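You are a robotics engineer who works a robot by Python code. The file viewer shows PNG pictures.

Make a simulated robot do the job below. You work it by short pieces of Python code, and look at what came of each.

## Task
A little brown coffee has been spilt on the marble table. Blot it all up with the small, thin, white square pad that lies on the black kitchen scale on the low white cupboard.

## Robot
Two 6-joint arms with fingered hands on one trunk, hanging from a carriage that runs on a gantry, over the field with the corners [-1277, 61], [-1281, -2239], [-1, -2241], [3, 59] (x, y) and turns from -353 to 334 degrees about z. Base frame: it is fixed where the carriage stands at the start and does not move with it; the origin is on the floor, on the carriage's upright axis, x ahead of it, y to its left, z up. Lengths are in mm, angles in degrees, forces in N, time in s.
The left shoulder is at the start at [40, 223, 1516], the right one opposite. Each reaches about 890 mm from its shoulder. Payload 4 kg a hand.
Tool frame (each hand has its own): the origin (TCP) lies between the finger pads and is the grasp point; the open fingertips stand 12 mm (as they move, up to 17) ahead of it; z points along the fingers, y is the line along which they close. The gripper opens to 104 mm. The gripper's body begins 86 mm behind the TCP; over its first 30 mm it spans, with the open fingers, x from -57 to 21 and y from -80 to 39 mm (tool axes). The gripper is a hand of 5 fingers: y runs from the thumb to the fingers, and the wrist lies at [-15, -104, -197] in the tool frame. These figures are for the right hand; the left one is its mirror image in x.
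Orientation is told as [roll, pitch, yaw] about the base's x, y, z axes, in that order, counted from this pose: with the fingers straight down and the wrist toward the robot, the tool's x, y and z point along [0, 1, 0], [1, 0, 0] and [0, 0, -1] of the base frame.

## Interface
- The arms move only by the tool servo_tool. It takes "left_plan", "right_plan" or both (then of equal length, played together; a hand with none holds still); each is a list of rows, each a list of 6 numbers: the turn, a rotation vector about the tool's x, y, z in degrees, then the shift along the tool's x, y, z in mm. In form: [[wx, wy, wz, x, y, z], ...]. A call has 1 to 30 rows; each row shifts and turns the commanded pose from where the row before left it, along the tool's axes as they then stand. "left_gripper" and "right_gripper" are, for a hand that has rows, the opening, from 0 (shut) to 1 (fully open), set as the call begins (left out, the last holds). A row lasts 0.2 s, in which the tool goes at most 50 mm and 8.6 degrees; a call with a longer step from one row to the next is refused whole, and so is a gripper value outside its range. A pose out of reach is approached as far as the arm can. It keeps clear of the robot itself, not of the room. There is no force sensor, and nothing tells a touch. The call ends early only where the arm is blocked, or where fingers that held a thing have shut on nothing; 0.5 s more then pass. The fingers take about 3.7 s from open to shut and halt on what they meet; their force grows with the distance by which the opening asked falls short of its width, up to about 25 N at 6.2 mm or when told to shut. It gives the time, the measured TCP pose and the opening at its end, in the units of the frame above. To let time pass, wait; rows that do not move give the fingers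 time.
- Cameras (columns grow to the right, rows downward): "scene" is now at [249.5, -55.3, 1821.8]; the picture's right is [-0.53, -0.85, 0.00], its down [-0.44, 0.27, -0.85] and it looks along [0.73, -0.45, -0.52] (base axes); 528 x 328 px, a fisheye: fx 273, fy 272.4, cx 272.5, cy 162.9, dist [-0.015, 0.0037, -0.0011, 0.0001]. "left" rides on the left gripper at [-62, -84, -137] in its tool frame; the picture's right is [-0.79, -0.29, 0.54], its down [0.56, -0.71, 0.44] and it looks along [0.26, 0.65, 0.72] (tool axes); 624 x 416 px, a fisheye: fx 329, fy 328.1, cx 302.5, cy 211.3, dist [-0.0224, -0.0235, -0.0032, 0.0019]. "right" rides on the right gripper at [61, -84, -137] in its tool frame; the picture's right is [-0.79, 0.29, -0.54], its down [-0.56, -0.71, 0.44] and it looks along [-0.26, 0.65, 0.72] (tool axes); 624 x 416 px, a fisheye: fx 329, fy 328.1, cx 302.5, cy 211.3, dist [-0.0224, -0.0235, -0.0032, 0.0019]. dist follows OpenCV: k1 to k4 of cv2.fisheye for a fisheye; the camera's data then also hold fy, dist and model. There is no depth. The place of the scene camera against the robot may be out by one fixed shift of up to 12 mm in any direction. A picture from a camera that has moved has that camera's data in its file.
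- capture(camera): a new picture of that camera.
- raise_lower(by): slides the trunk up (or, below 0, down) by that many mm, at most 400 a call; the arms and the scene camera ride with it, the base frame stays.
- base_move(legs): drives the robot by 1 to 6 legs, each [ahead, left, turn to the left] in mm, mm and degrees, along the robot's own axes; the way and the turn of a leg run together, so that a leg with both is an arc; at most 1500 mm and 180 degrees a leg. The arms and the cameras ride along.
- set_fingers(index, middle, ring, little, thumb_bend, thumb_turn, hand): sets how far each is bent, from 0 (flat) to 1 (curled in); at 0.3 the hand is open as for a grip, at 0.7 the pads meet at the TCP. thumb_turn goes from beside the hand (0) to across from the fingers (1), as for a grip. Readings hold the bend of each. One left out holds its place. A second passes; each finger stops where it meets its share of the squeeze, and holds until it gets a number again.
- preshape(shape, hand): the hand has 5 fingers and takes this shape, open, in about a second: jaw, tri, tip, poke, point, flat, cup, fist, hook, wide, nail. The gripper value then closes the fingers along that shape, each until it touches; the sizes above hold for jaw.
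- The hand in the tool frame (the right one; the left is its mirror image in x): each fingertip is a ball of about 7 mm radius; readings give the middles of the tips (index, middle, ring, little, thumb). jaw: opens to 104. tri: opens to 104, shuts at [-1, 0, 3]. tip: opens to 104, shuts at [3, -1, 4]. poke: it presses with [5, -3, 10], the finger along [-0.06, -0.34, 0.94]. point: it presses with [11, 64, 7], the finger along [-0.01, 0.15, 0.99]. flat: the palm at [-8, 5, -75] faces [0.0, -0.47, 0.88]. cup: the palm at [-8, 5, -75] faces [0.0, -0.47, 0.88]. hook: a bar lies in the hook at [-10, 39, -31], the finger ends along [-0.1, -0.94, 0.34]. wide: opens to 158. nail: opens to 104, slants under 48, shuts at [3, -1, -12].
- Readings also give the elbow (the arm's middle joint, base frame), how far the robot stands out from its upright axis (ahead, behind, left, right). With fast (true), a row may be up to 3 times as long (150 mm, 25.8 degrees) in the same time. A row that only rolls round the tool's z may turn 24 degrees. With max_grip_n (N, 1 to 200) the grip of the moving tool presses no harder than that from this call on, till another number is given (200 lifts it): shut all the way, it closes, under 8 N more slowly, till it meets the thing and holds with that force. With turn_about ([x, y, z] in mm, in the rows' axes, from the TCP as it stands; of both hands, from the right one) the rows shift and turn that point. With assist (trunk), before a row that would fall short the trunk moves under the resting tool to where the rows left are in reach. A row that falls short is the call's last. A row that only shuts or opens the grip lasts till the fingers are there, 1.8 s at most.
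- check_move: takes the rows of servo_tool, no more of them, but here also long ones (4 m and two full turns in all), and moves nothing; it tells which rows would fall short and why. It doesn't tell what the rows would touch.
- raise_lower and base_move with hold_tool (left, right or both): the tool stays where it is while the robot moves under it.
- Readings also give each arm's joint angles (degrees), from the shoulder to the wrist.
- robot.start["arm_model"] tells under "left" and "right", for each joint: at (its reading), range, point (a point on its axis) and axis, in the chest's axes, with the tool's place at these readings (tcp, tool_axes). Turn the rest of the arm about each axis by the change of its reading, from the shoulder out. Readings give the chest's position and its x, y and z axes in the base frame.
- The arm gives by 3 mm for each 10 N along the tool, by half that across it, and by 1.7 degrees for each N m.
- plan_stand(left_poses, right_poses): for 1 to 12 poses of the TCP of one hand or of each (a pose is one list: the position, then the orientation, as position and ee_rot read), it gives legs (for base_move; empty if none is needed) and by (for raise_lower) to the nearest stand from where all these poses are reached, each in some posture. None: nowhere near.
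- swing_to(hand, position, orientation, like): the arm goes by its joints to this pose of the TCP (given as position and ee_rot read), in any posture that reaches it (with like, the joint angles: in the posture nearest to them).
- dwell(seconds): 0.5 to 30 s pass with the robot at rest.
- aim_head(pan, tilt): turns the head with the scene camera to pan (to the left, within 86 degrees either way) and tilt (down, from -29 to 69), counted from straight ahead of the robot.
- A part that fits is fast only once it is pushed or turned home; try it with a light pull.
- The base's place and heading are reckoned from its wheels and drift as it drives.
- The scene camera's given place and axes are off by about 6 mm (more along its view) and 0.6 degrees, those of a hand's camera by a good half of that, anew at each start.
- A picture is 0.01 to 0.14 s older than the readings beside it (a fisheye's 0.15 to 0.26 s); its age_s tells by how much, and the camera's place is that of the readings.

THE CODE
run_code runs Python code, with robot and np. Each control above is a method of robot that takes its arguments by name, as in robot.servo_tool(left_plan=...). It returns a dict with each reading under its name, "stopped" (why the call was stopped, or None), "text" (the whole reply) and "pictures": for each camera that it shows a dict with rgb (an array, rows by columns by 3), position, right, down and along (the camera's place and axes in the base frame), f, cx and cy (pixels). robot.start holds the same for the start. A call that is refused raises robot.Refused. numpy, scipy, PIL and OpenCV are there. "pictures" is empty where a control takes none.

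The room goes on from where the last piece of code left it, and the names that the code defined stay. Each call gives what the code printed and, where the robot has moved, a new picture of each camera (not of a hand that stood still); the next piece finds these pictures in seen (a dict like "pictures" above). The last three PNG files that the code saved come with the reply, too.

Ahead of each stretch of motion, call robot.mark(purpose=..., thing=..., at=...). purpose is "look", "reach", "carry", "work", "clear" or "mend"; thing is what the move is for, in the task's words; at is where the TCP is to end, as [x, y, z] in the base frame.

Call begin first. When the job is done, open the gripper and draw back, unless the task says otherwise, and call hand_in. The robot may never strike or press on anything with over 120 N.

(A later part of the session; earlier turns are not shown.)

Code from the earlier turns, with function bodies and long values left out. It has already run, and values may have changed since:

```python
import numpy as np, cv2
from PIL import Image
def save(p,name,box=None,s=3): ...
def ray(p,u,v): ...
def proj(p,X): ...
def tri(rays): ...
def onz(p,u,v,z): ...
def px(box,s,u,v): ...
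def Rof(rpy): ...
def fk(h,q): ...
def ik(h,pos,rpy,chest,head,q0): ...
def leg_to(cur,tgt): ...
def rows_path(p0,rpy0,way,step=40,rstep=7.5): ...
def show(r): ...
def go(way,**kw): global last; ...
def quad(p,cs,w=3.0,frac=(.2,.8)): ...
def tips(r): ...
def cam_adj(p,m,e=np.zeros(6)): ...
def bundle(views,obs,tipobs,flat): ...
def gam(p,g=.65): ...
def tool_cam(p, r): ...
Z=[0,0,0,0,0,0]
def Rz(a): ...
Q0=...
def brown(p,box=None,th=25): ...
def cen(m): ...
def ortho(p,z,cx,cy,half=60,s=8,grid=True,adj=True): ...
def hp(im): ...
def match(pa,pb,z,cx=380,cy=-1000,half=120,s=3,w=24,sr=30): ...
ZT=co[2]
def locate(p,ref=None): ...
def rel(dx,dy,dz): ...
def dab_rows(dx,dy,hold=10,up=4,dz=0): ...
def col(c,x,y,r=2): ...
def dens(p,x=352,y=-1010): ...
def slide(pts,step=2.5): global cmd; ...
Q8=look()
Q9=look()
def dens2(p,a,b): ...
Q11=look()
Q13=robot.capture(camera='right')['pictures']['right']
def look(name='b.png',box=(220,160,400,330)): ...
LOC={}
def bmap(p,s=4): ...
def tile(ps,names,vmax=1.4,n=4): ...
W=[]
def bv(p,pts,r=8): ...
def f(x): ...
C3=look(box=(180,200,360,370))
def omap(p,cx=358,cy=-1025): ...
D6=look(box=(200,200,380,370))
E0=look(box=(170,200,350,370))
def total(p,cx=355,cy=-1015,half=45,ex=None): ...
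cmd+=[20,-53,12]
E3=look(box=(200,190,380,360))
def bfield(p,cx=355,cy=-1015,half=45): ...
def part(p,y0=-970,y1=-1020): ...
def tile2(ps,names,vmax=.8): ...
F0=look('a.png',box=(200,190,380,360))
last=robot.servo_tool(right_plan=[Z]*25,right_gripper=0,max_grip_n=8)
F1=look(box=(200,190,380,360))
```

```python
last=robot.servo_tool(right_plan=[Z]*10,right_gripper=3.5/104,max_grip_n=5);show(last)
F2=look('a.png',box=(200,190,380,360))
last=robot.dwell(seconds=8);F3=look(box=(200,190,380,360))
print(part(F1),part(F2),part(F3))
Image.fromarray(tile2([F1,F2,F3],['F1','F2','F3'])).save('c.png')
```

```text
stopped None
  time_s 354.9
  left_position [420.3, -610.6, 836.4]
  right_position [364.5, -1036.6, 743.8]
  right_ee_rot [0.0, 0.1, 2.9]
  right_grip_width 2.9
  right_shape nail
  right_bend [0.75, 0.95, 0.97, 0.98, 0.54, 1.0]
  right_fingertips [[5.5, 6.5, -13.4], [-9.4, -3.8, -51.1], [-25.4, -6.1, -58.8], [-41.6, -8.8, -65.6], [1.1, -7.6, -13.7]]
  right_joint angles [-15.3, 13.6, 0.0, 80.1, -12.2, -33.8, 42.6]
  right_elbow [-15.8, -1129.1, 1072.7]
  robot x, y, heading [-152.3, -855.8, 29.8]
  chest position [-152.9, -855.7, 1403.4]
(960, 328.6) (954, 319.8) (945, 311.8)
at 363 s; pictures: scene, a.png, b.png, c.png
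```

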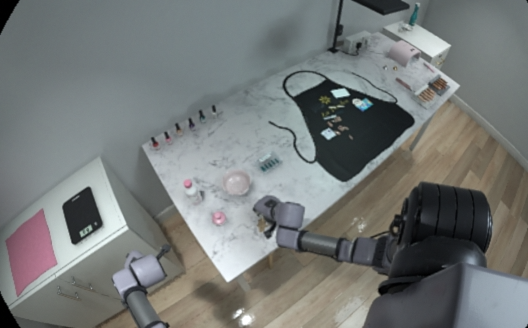

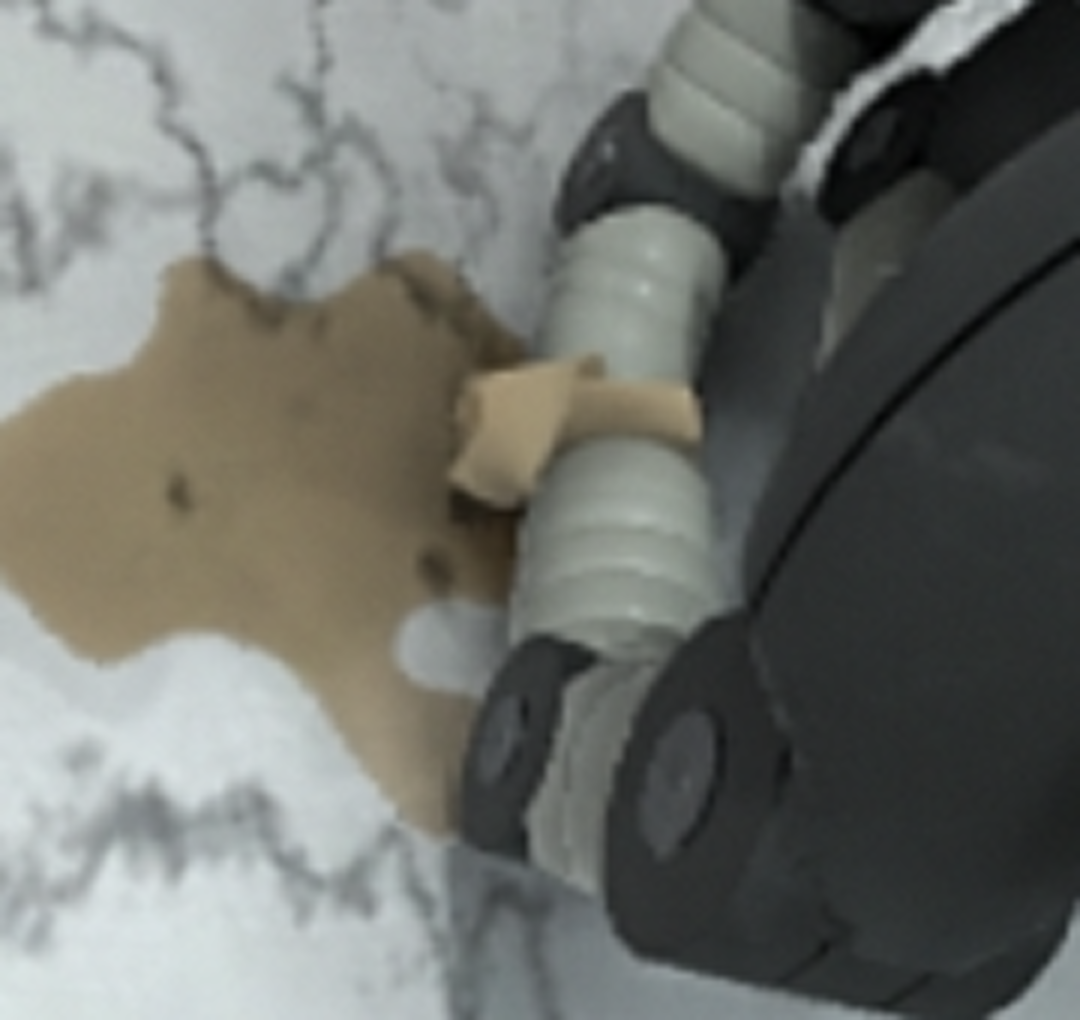

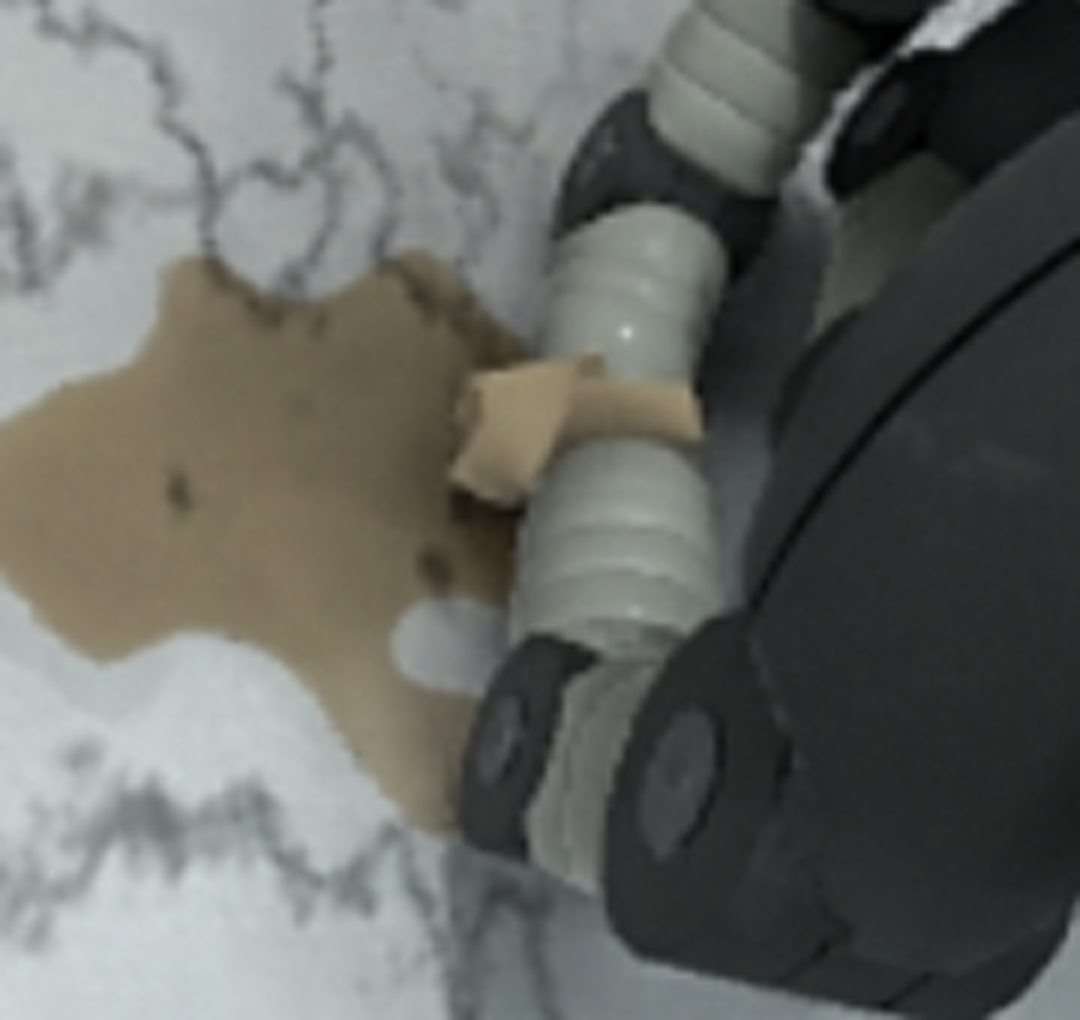

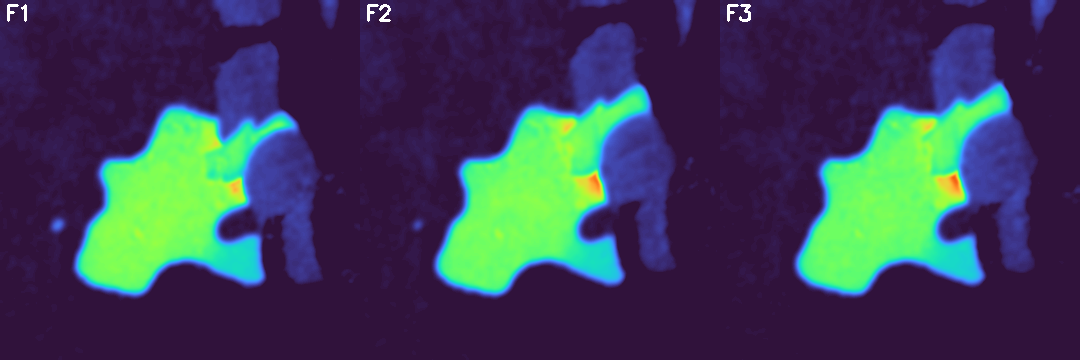

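```python
robot.mark(purpose="work",thing="let the loose white pad soak up the coffee",at=[363,-1035,748])
last=robot.servo_tool(right_plan=[rel(0,0,2),rel(0,0,1)]+[Z]*8,right_gripper=47/104);cmd[2]+=3;show(last)
G0=look('a.png',box=(180,190,360,360))
last=robot.dwell(seconds=4);G1=look(box=(180,190,360,360))
print(part(F3),part(G0),part(G1))
Image.fromarray(tile2([F3,G0,G1],['F3','G0','G1'])).save('c.png')
Image.fromarray(omap(G1,358,-1020)).save('a.png')
```

```text
stopped None
  time_s 365.1
  left_position [420.2, -610.6, 836.4]
  right_position [364.8, -1036.6, 745.6]
  right_ee_rot [-0.1, 0.1, 2.9]
  right_grip_width 46.6
  right_shape nail
  right_bend [0.62, 0.93, 0.95, 0.96, 0.39, 1.0]
  right_fingertips [[9.5, 28.1, -12.1], [-10.8, -3.8, -46.7], [-26.1, -6.2, -55.0], [-41.5, -10.1, -61.9], [0.8, -32.3, -13.4]]
  right_joint angles [-15.4, 13.7, 0.0, 80.6, -12.0, -34.1, 42.5]
  right_elbow [-17.4, -1131.2, 1074.2]
  robot x, y, heading [-152.3, -855.8, 29.8]
  chest position [-153.0, -855.7, 1403.4]
(945, 311.8) (947, 314.4) (944, 310.0)
at 369 s; pictures: scene, right, b.png, c.png, a.png
```

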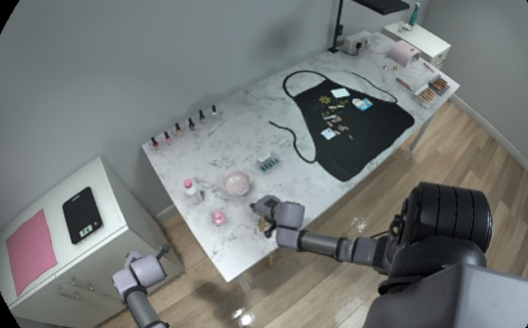

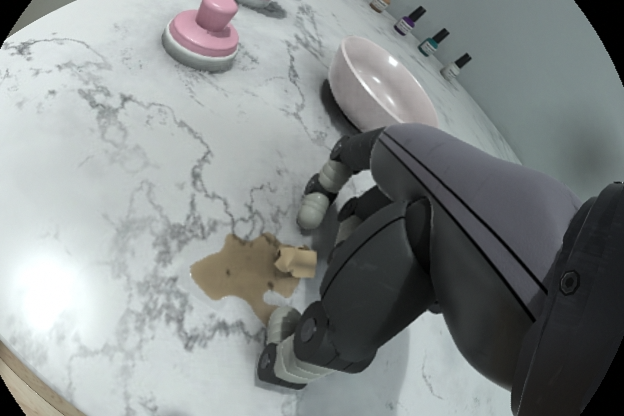

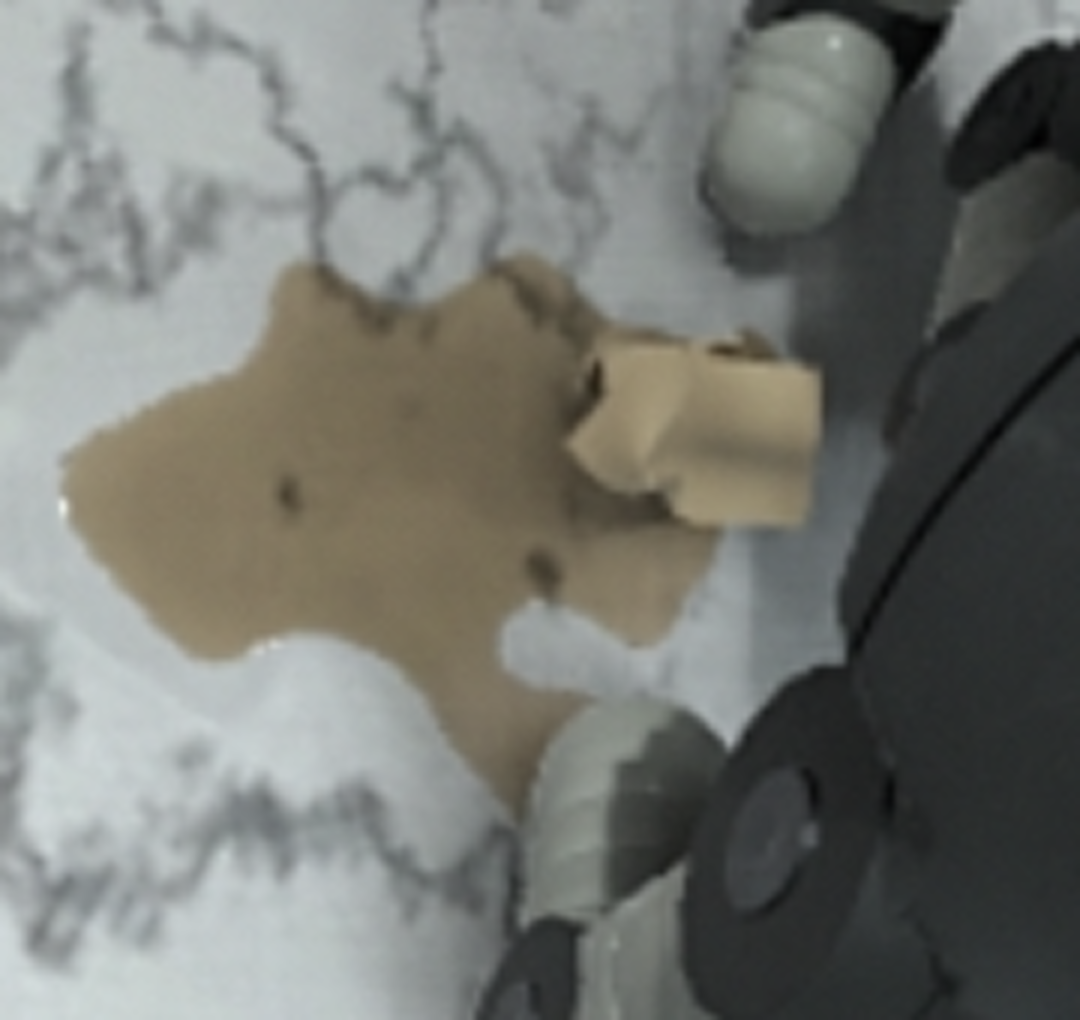

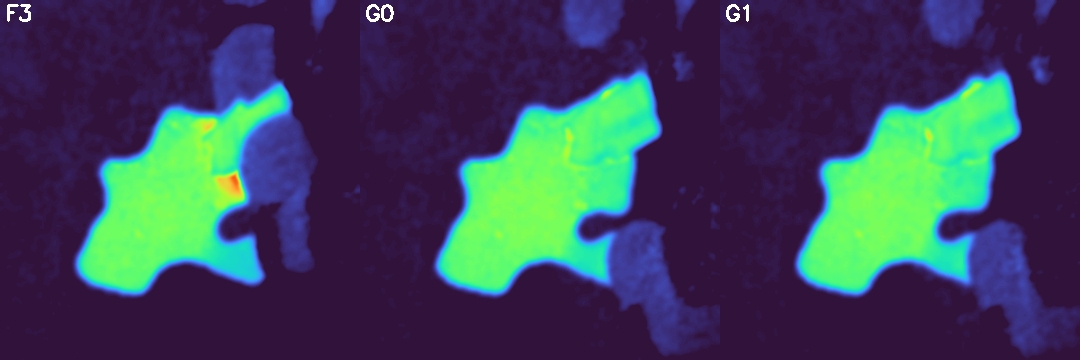

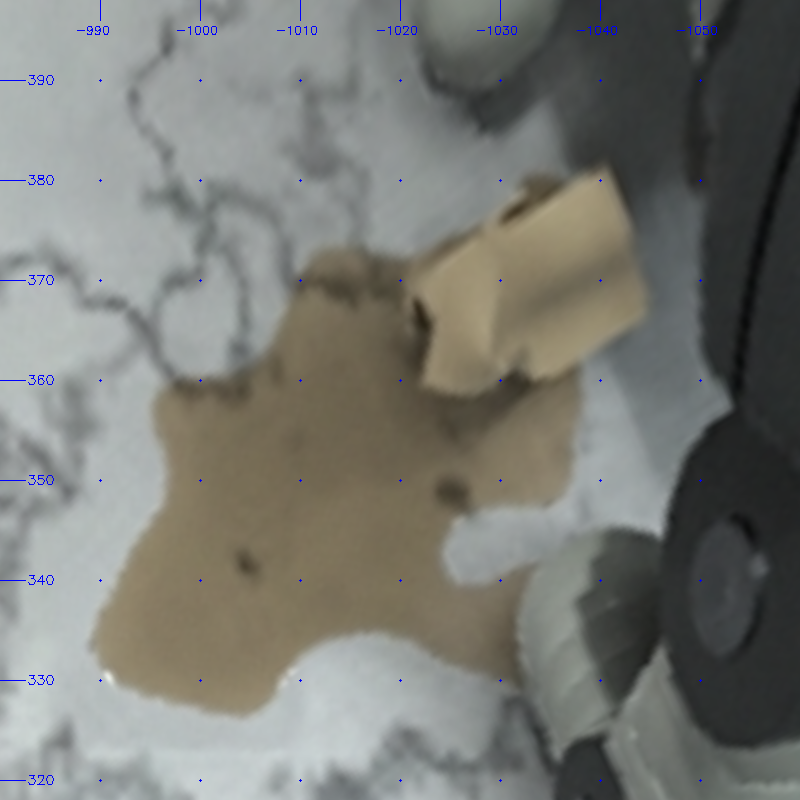

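```python
def enh(p,nm,cx=355,cy=-1018,half=45,s=5):
    if id(p) not in LOC: LOC[id(p)]=locate(p)[0]
    im=ortho(LOC[id(p)],ZT,cx,cy,half,s,False,False).astype(np.float32)
    g=cv2.GaussianBlur(im.mean(2),(0,0),2);ref=np.percentile(g,90)
    o=np.clip((cv2.GaussianBlur(im,(0,0),1.5)/ref-.68)/.40,0,1)*255
    o=o.astype(np.uint8).copy();cv2.putText(o,nm,(5,22),0,.8,(255,0,0),2);return o
Image.fromarray(np.vstack([np.hstack([enh(Q0,'Q0'),enh(Q8,'Q8'),enh(Q9,'Q9')]),np.hstack([enh(Q11,'Q11'),enh(Q13,'Q13'),enh(W[-1],'Q18')]),np.hstack([enh(C3,'C3'),enh(D6,'D6'),enh(E0,'E0')])])).save('a.png')
save(Q8,'b.png',(250,220,335,315),12);save(Q9,'c.png',(260,200,345,295),12)
```

```text
at 369 s; pictures: a.png, b.png, c.png
```

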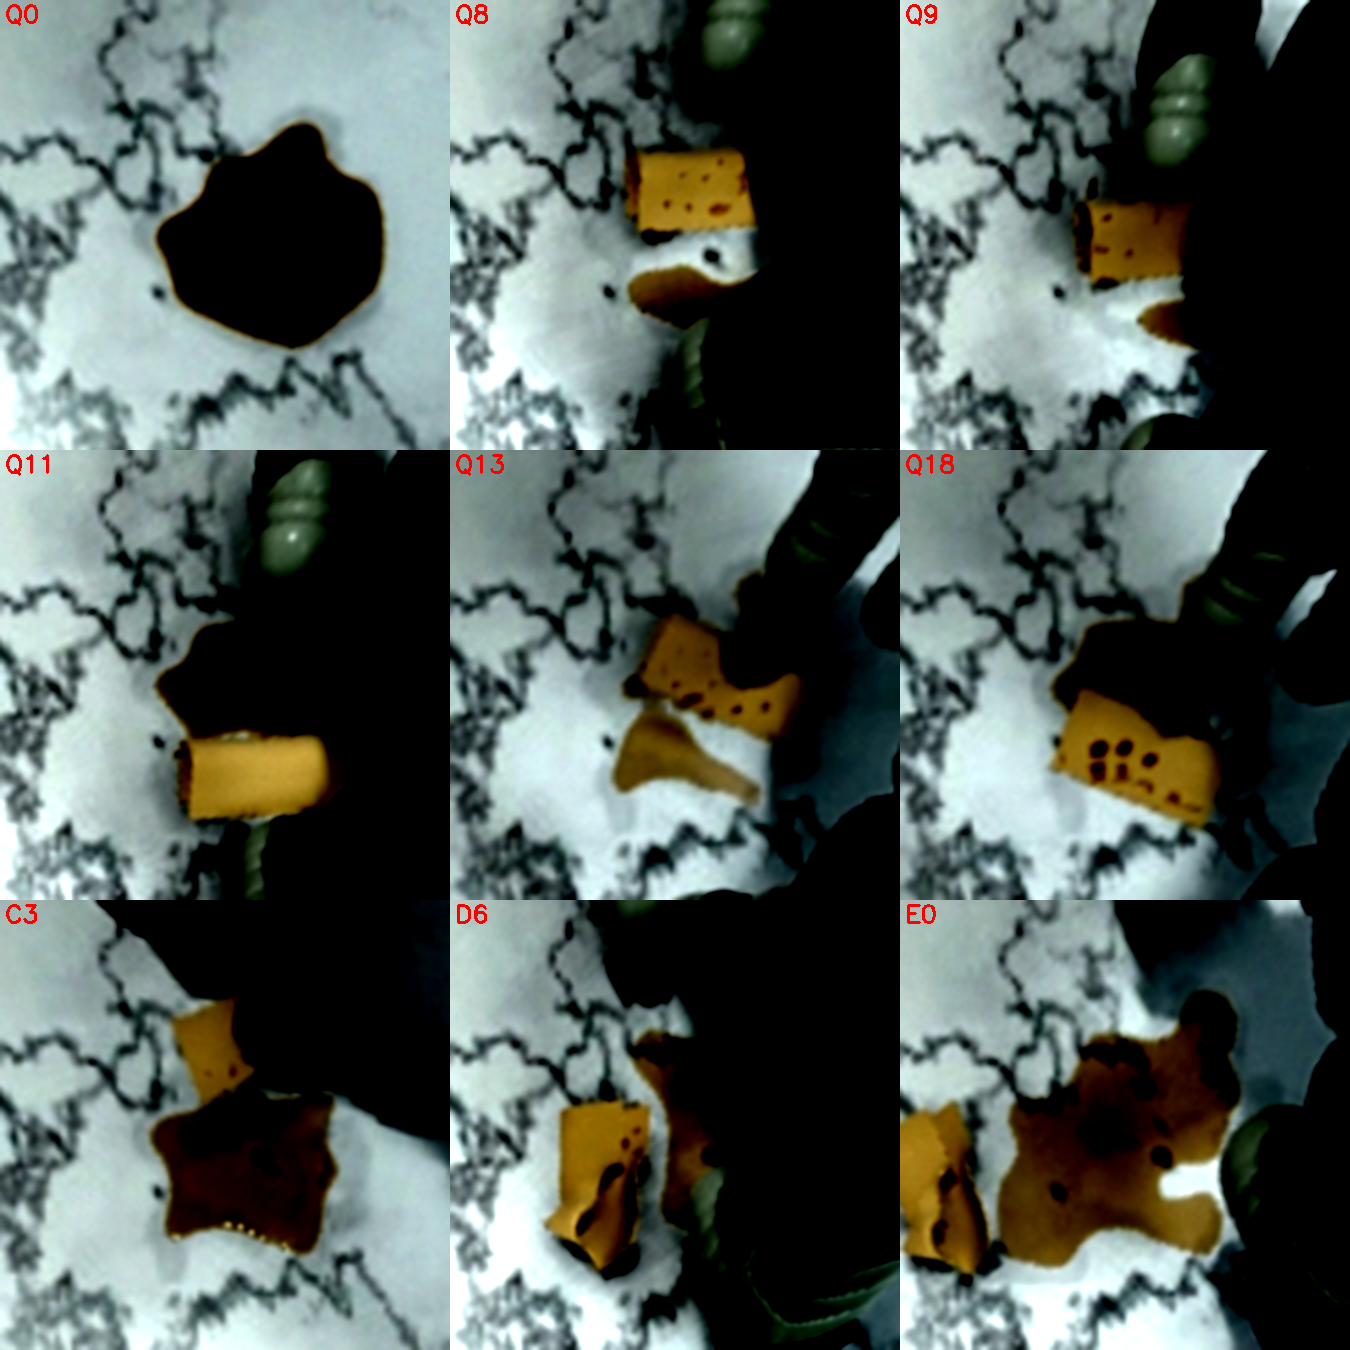

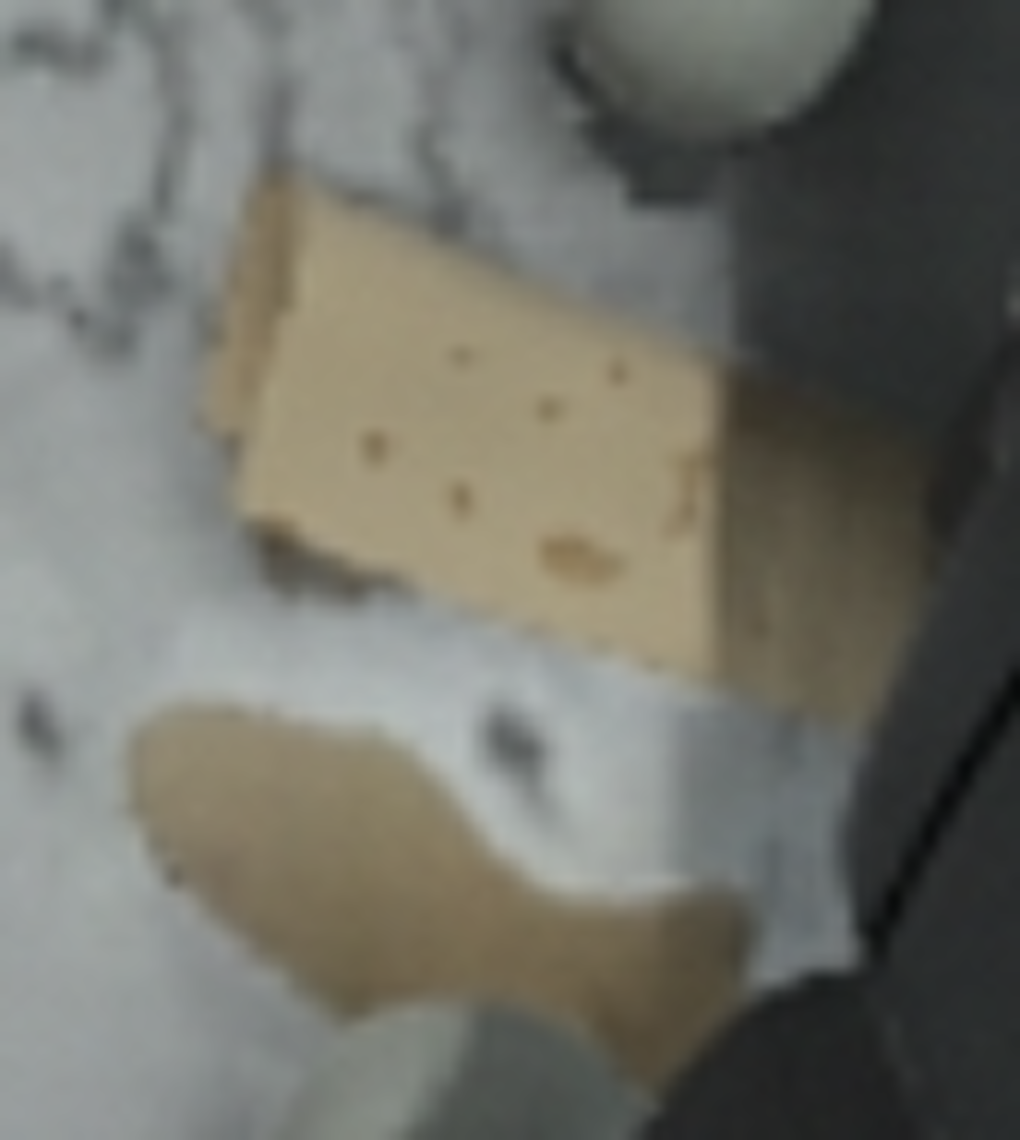

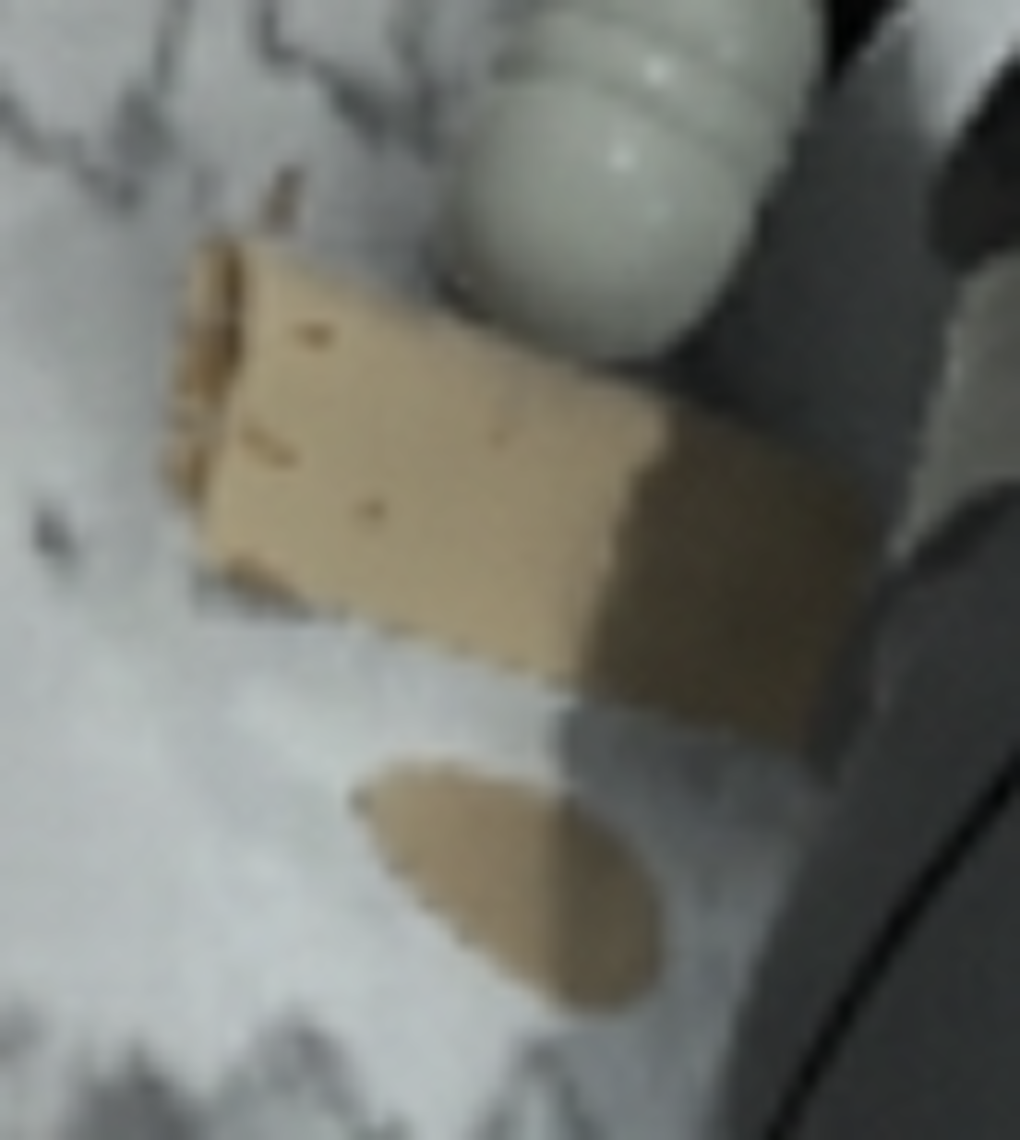

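```python
robot.mark(purpose="work",thing="grip and squeeze the wet white pad",at=[368,-1036,744.5])
last=robot.servo_tool(right_plan=[rel(3.5,.5,-1),rel(0,0,-1.5)]+[Z]*16,right_gripper=0,max_grip_n=5);cmd+=[3.5,.5,-2.5];show(last)
H0=look('a.png',box=(180,190,360,360))
last=robot.servo_tool(right_plan=[Z]*20,right_gripper=0,max_grip_n=13);show(last)
H1=look(box=(180,190,360,360))
print(part(G1),part(H0),part(H1))
Image.fromarray(tile2([G1,H0,H1],['G1','H0','H1'])).save('c.png')
```

```text
stopped None
  time_s 372.9
  left_position [420.1, -610.6, 836.3]
  right_position [368.5, -1036.9, 745.2]
  right_ee_rot [-0.1, 0.2, 2.9]
  right_grip_width 0.2
  right_shape nail
  right_bend [0.76, 0.99, 1.0, 1.0, 0.51, 1.0]
  right_fingertips [[5.9, 2.7, -11.7], [-9.3, -3.0, -57.3], [-27.0, -5.8, -64.3], [-41.8, -8.0, -67.8], [0.1, -11.7, -13.0]]
  right_joint angles [-14.7, 13.8, 0.0, 80.0, -11.6, -34.1, 42.2]
  right_elbow [-11.7, -1129.2, 1074.8]
  robot x, y, heading [-152.3, -855.8, 29.8]
  chest position [-153.1, -855.7, 1403.4]
stopped None
  time_s 377.0
  left_position [420.1, -610.5, 836.4]
  right_position [368.6, -1037.0, 744.8]
  right_ee_rot [-0.1, 0.2, 2.9]
  right_grip_width 0.2
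  right_shape nail
  right_bend [0.77, 1.0, 1.0, 1.0, 0.51, 1.0]
  right_fingertips [[5.3, 1.2, -12.1], [-10.2, -3.2, -58.9], [-26.2, -3.2, -64.7], [-42.1, -6.7, -71.4], [0.1, -11.7, -13.0]]
  right_joint angles [-14.7, 13.8, 0.0, 79.9, -11.6, -34.1, 42.2]
  right_elbow [-11.7, -1129.2, 1074.8]
  robot x, y, heading [-152.3, -855.8, 29.8]
  chest position [-153.0, -855.7, 1403.4]
(944, 310.0) (940, 300.9) (938, 304.1)
at 377 s; pictures: scene, right, a.png, b.png, c.png
```

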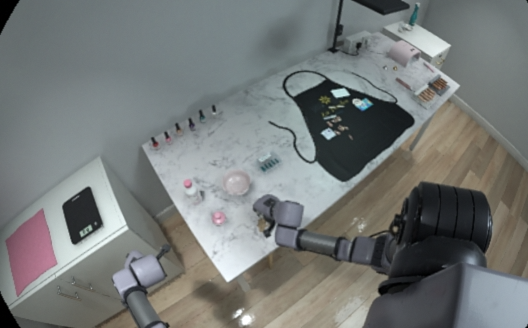

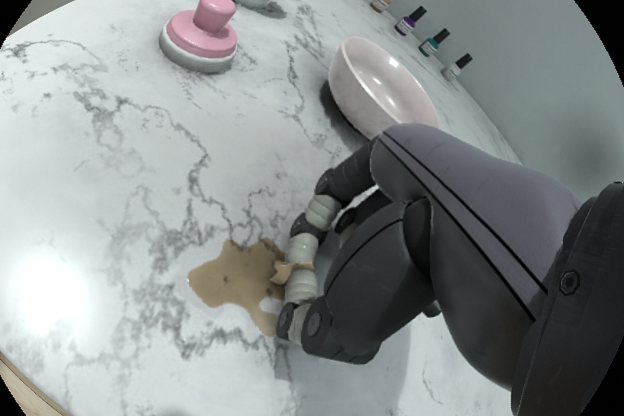

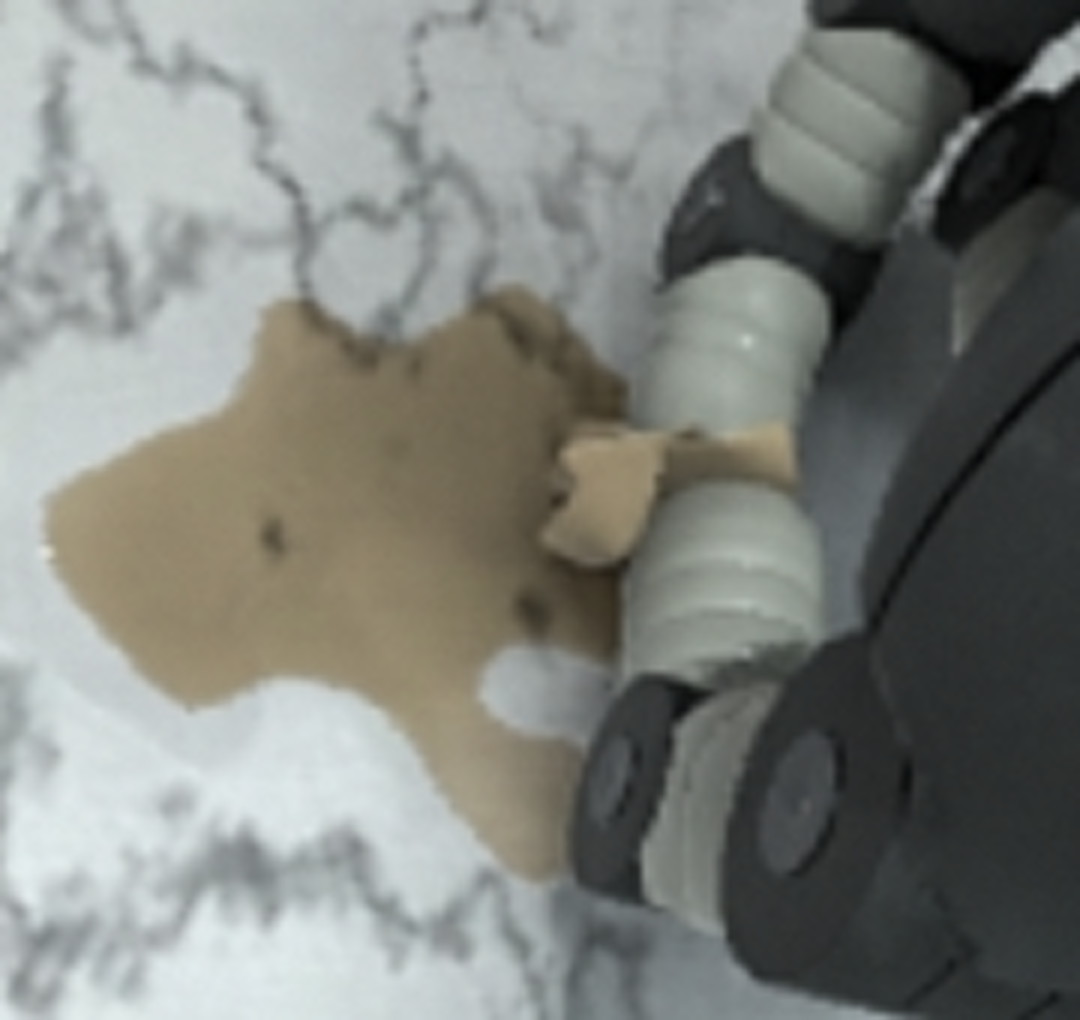

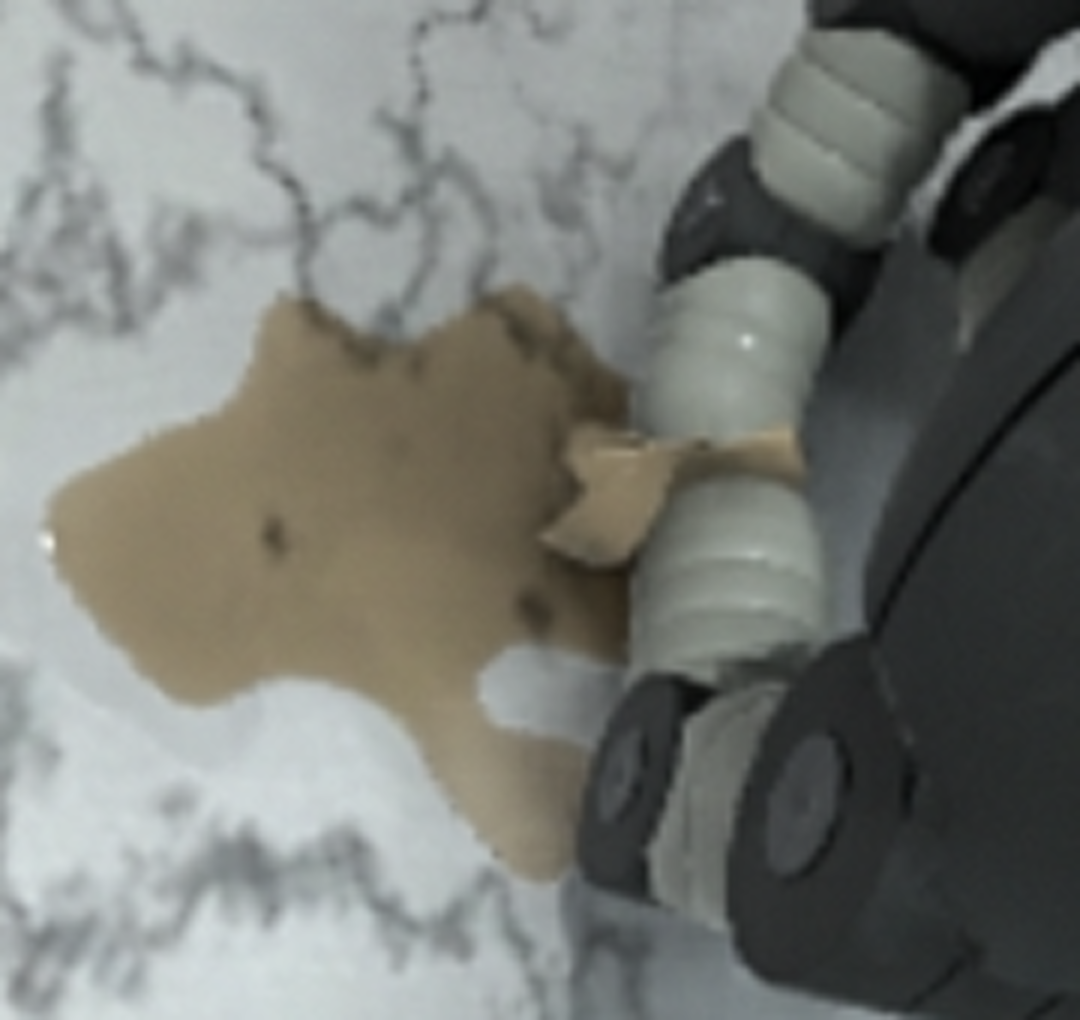

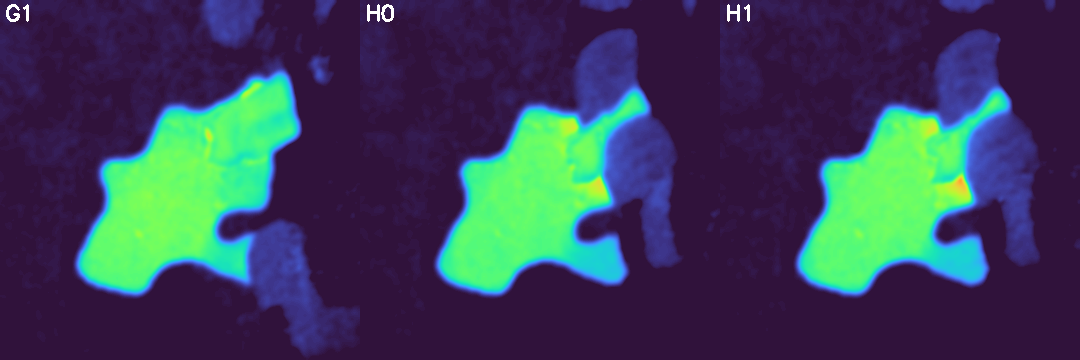

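```python
robot.mark(purpose="work",thing="let the white pad soak up the coffee",at=[368,-1036,744.5])
last=robot.servo_tool(right_plan=[Z],right_gripper=0,max_grip_n=3)
HH=[]
for s in (20,30):
    last=robot.dwell(seconds=s);HH.append(look(box=(180,190,360,360)));print(part(HH[-1]))
Image.fromarray(tile2([H1]+HH,['H1','+20','+50'])).save('c.png')
```

```text
(935, 304.2)
(935, 305.3)
at 428 s; pictures: scene, b.png, c.png
```

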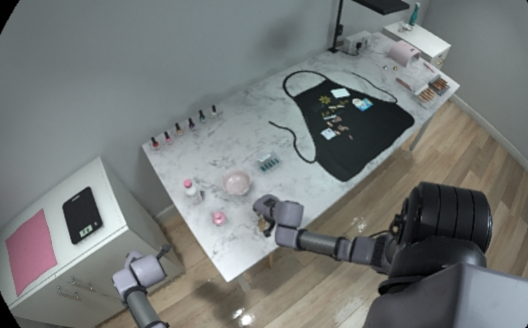

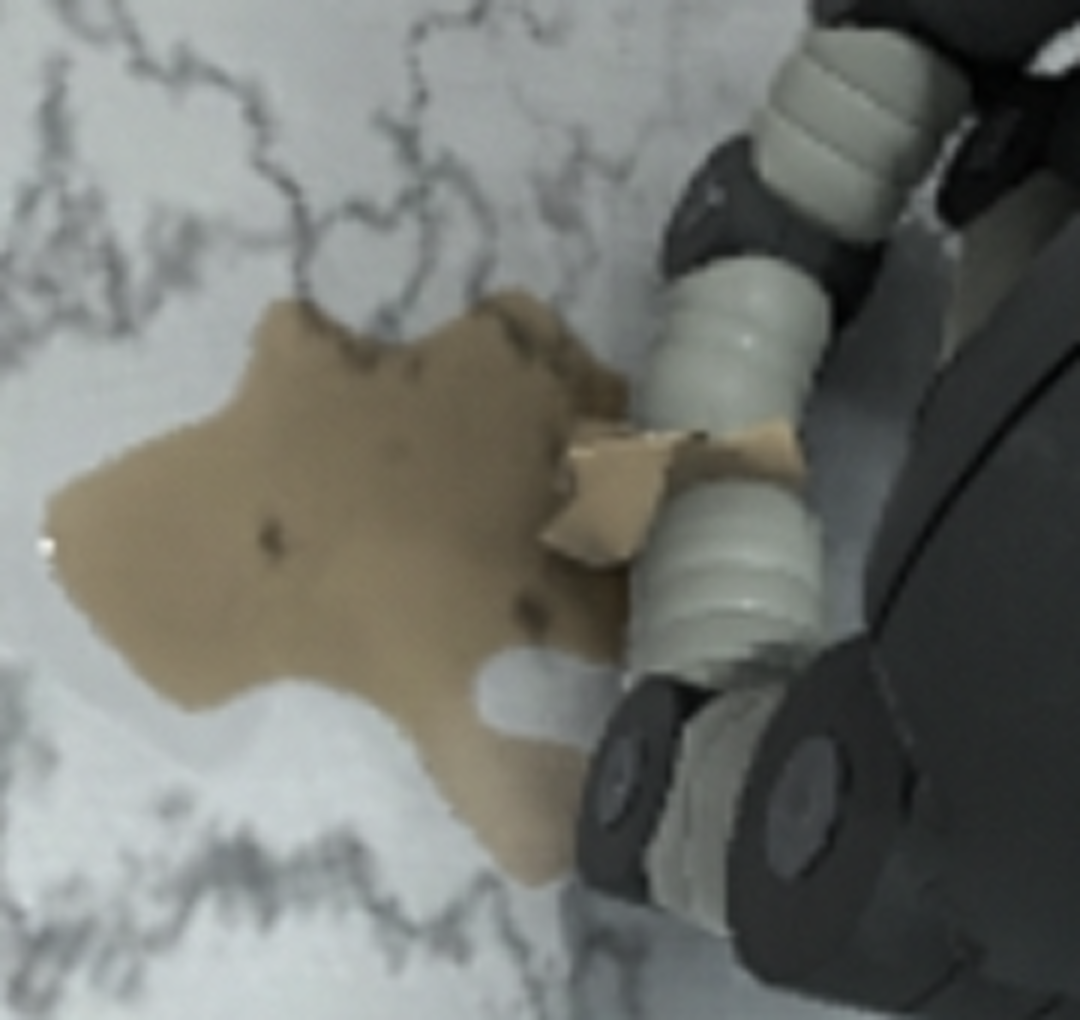

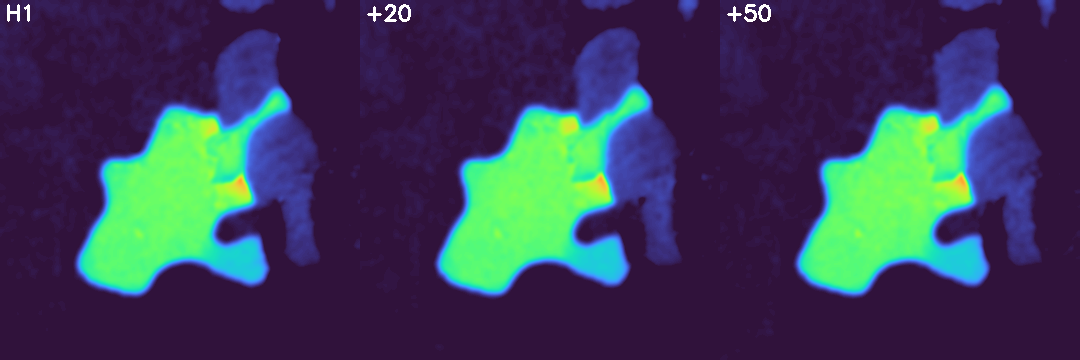

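```python
robot.mark(purpose="mend",thing="crumpled white pad, spread out again on the coffee film",at=[354,-1017,760])
last=robot.servo_tool(right_plan=[rel(0,0,5),rel(-4,6,7),rel(-6,8,4),rel(-4,5,0),Z,Z]);cmd+=[-14,19,16]
I0=look('c.png',box=(180,190,360,360))
last=robot.servo_tool(right_plan=[Z]*10,right_gripper=47/104,max_grip_n=10);show(last)
I1=look(box=(200,200,380,370))
Image.fromarray(omap(I1,352,-1015)).save('a.png')
```

```text
stopped None
  time_s 431.9
  left_position [420.1, -610.6, 836.3]
  right_position [354.1, -1017.0, 759.8]
  right_ee_rot [-0.1, 0.2, 2.9]
  right_grip_width 47.2
  right_shape nail
  right_bend [0.61, 0.93, 0.95, 0.96, 0.39, 1.0]
  right_fingertips [[9.3, 30.2, -12.1], [-10.0, -4.4, -47.3], [-24.8, -7.2, -54.8], [-42.4, -9.7, -62.4], [1.6, -30.6, -12.7]]
  right_joint angles [-16.5, 11.4, 0.0, 85.2, -13.9, -37.7, 42.1]
  right_elbow [-30.0, -1121.6, 1070.7]
  robot x, y, heading [-152.3, -855.8, 29.8]
  chest position [-153.1, -855.7, 1403.4]
at 432 s; pictures: scene, right, c.png, b.png, a.png
```

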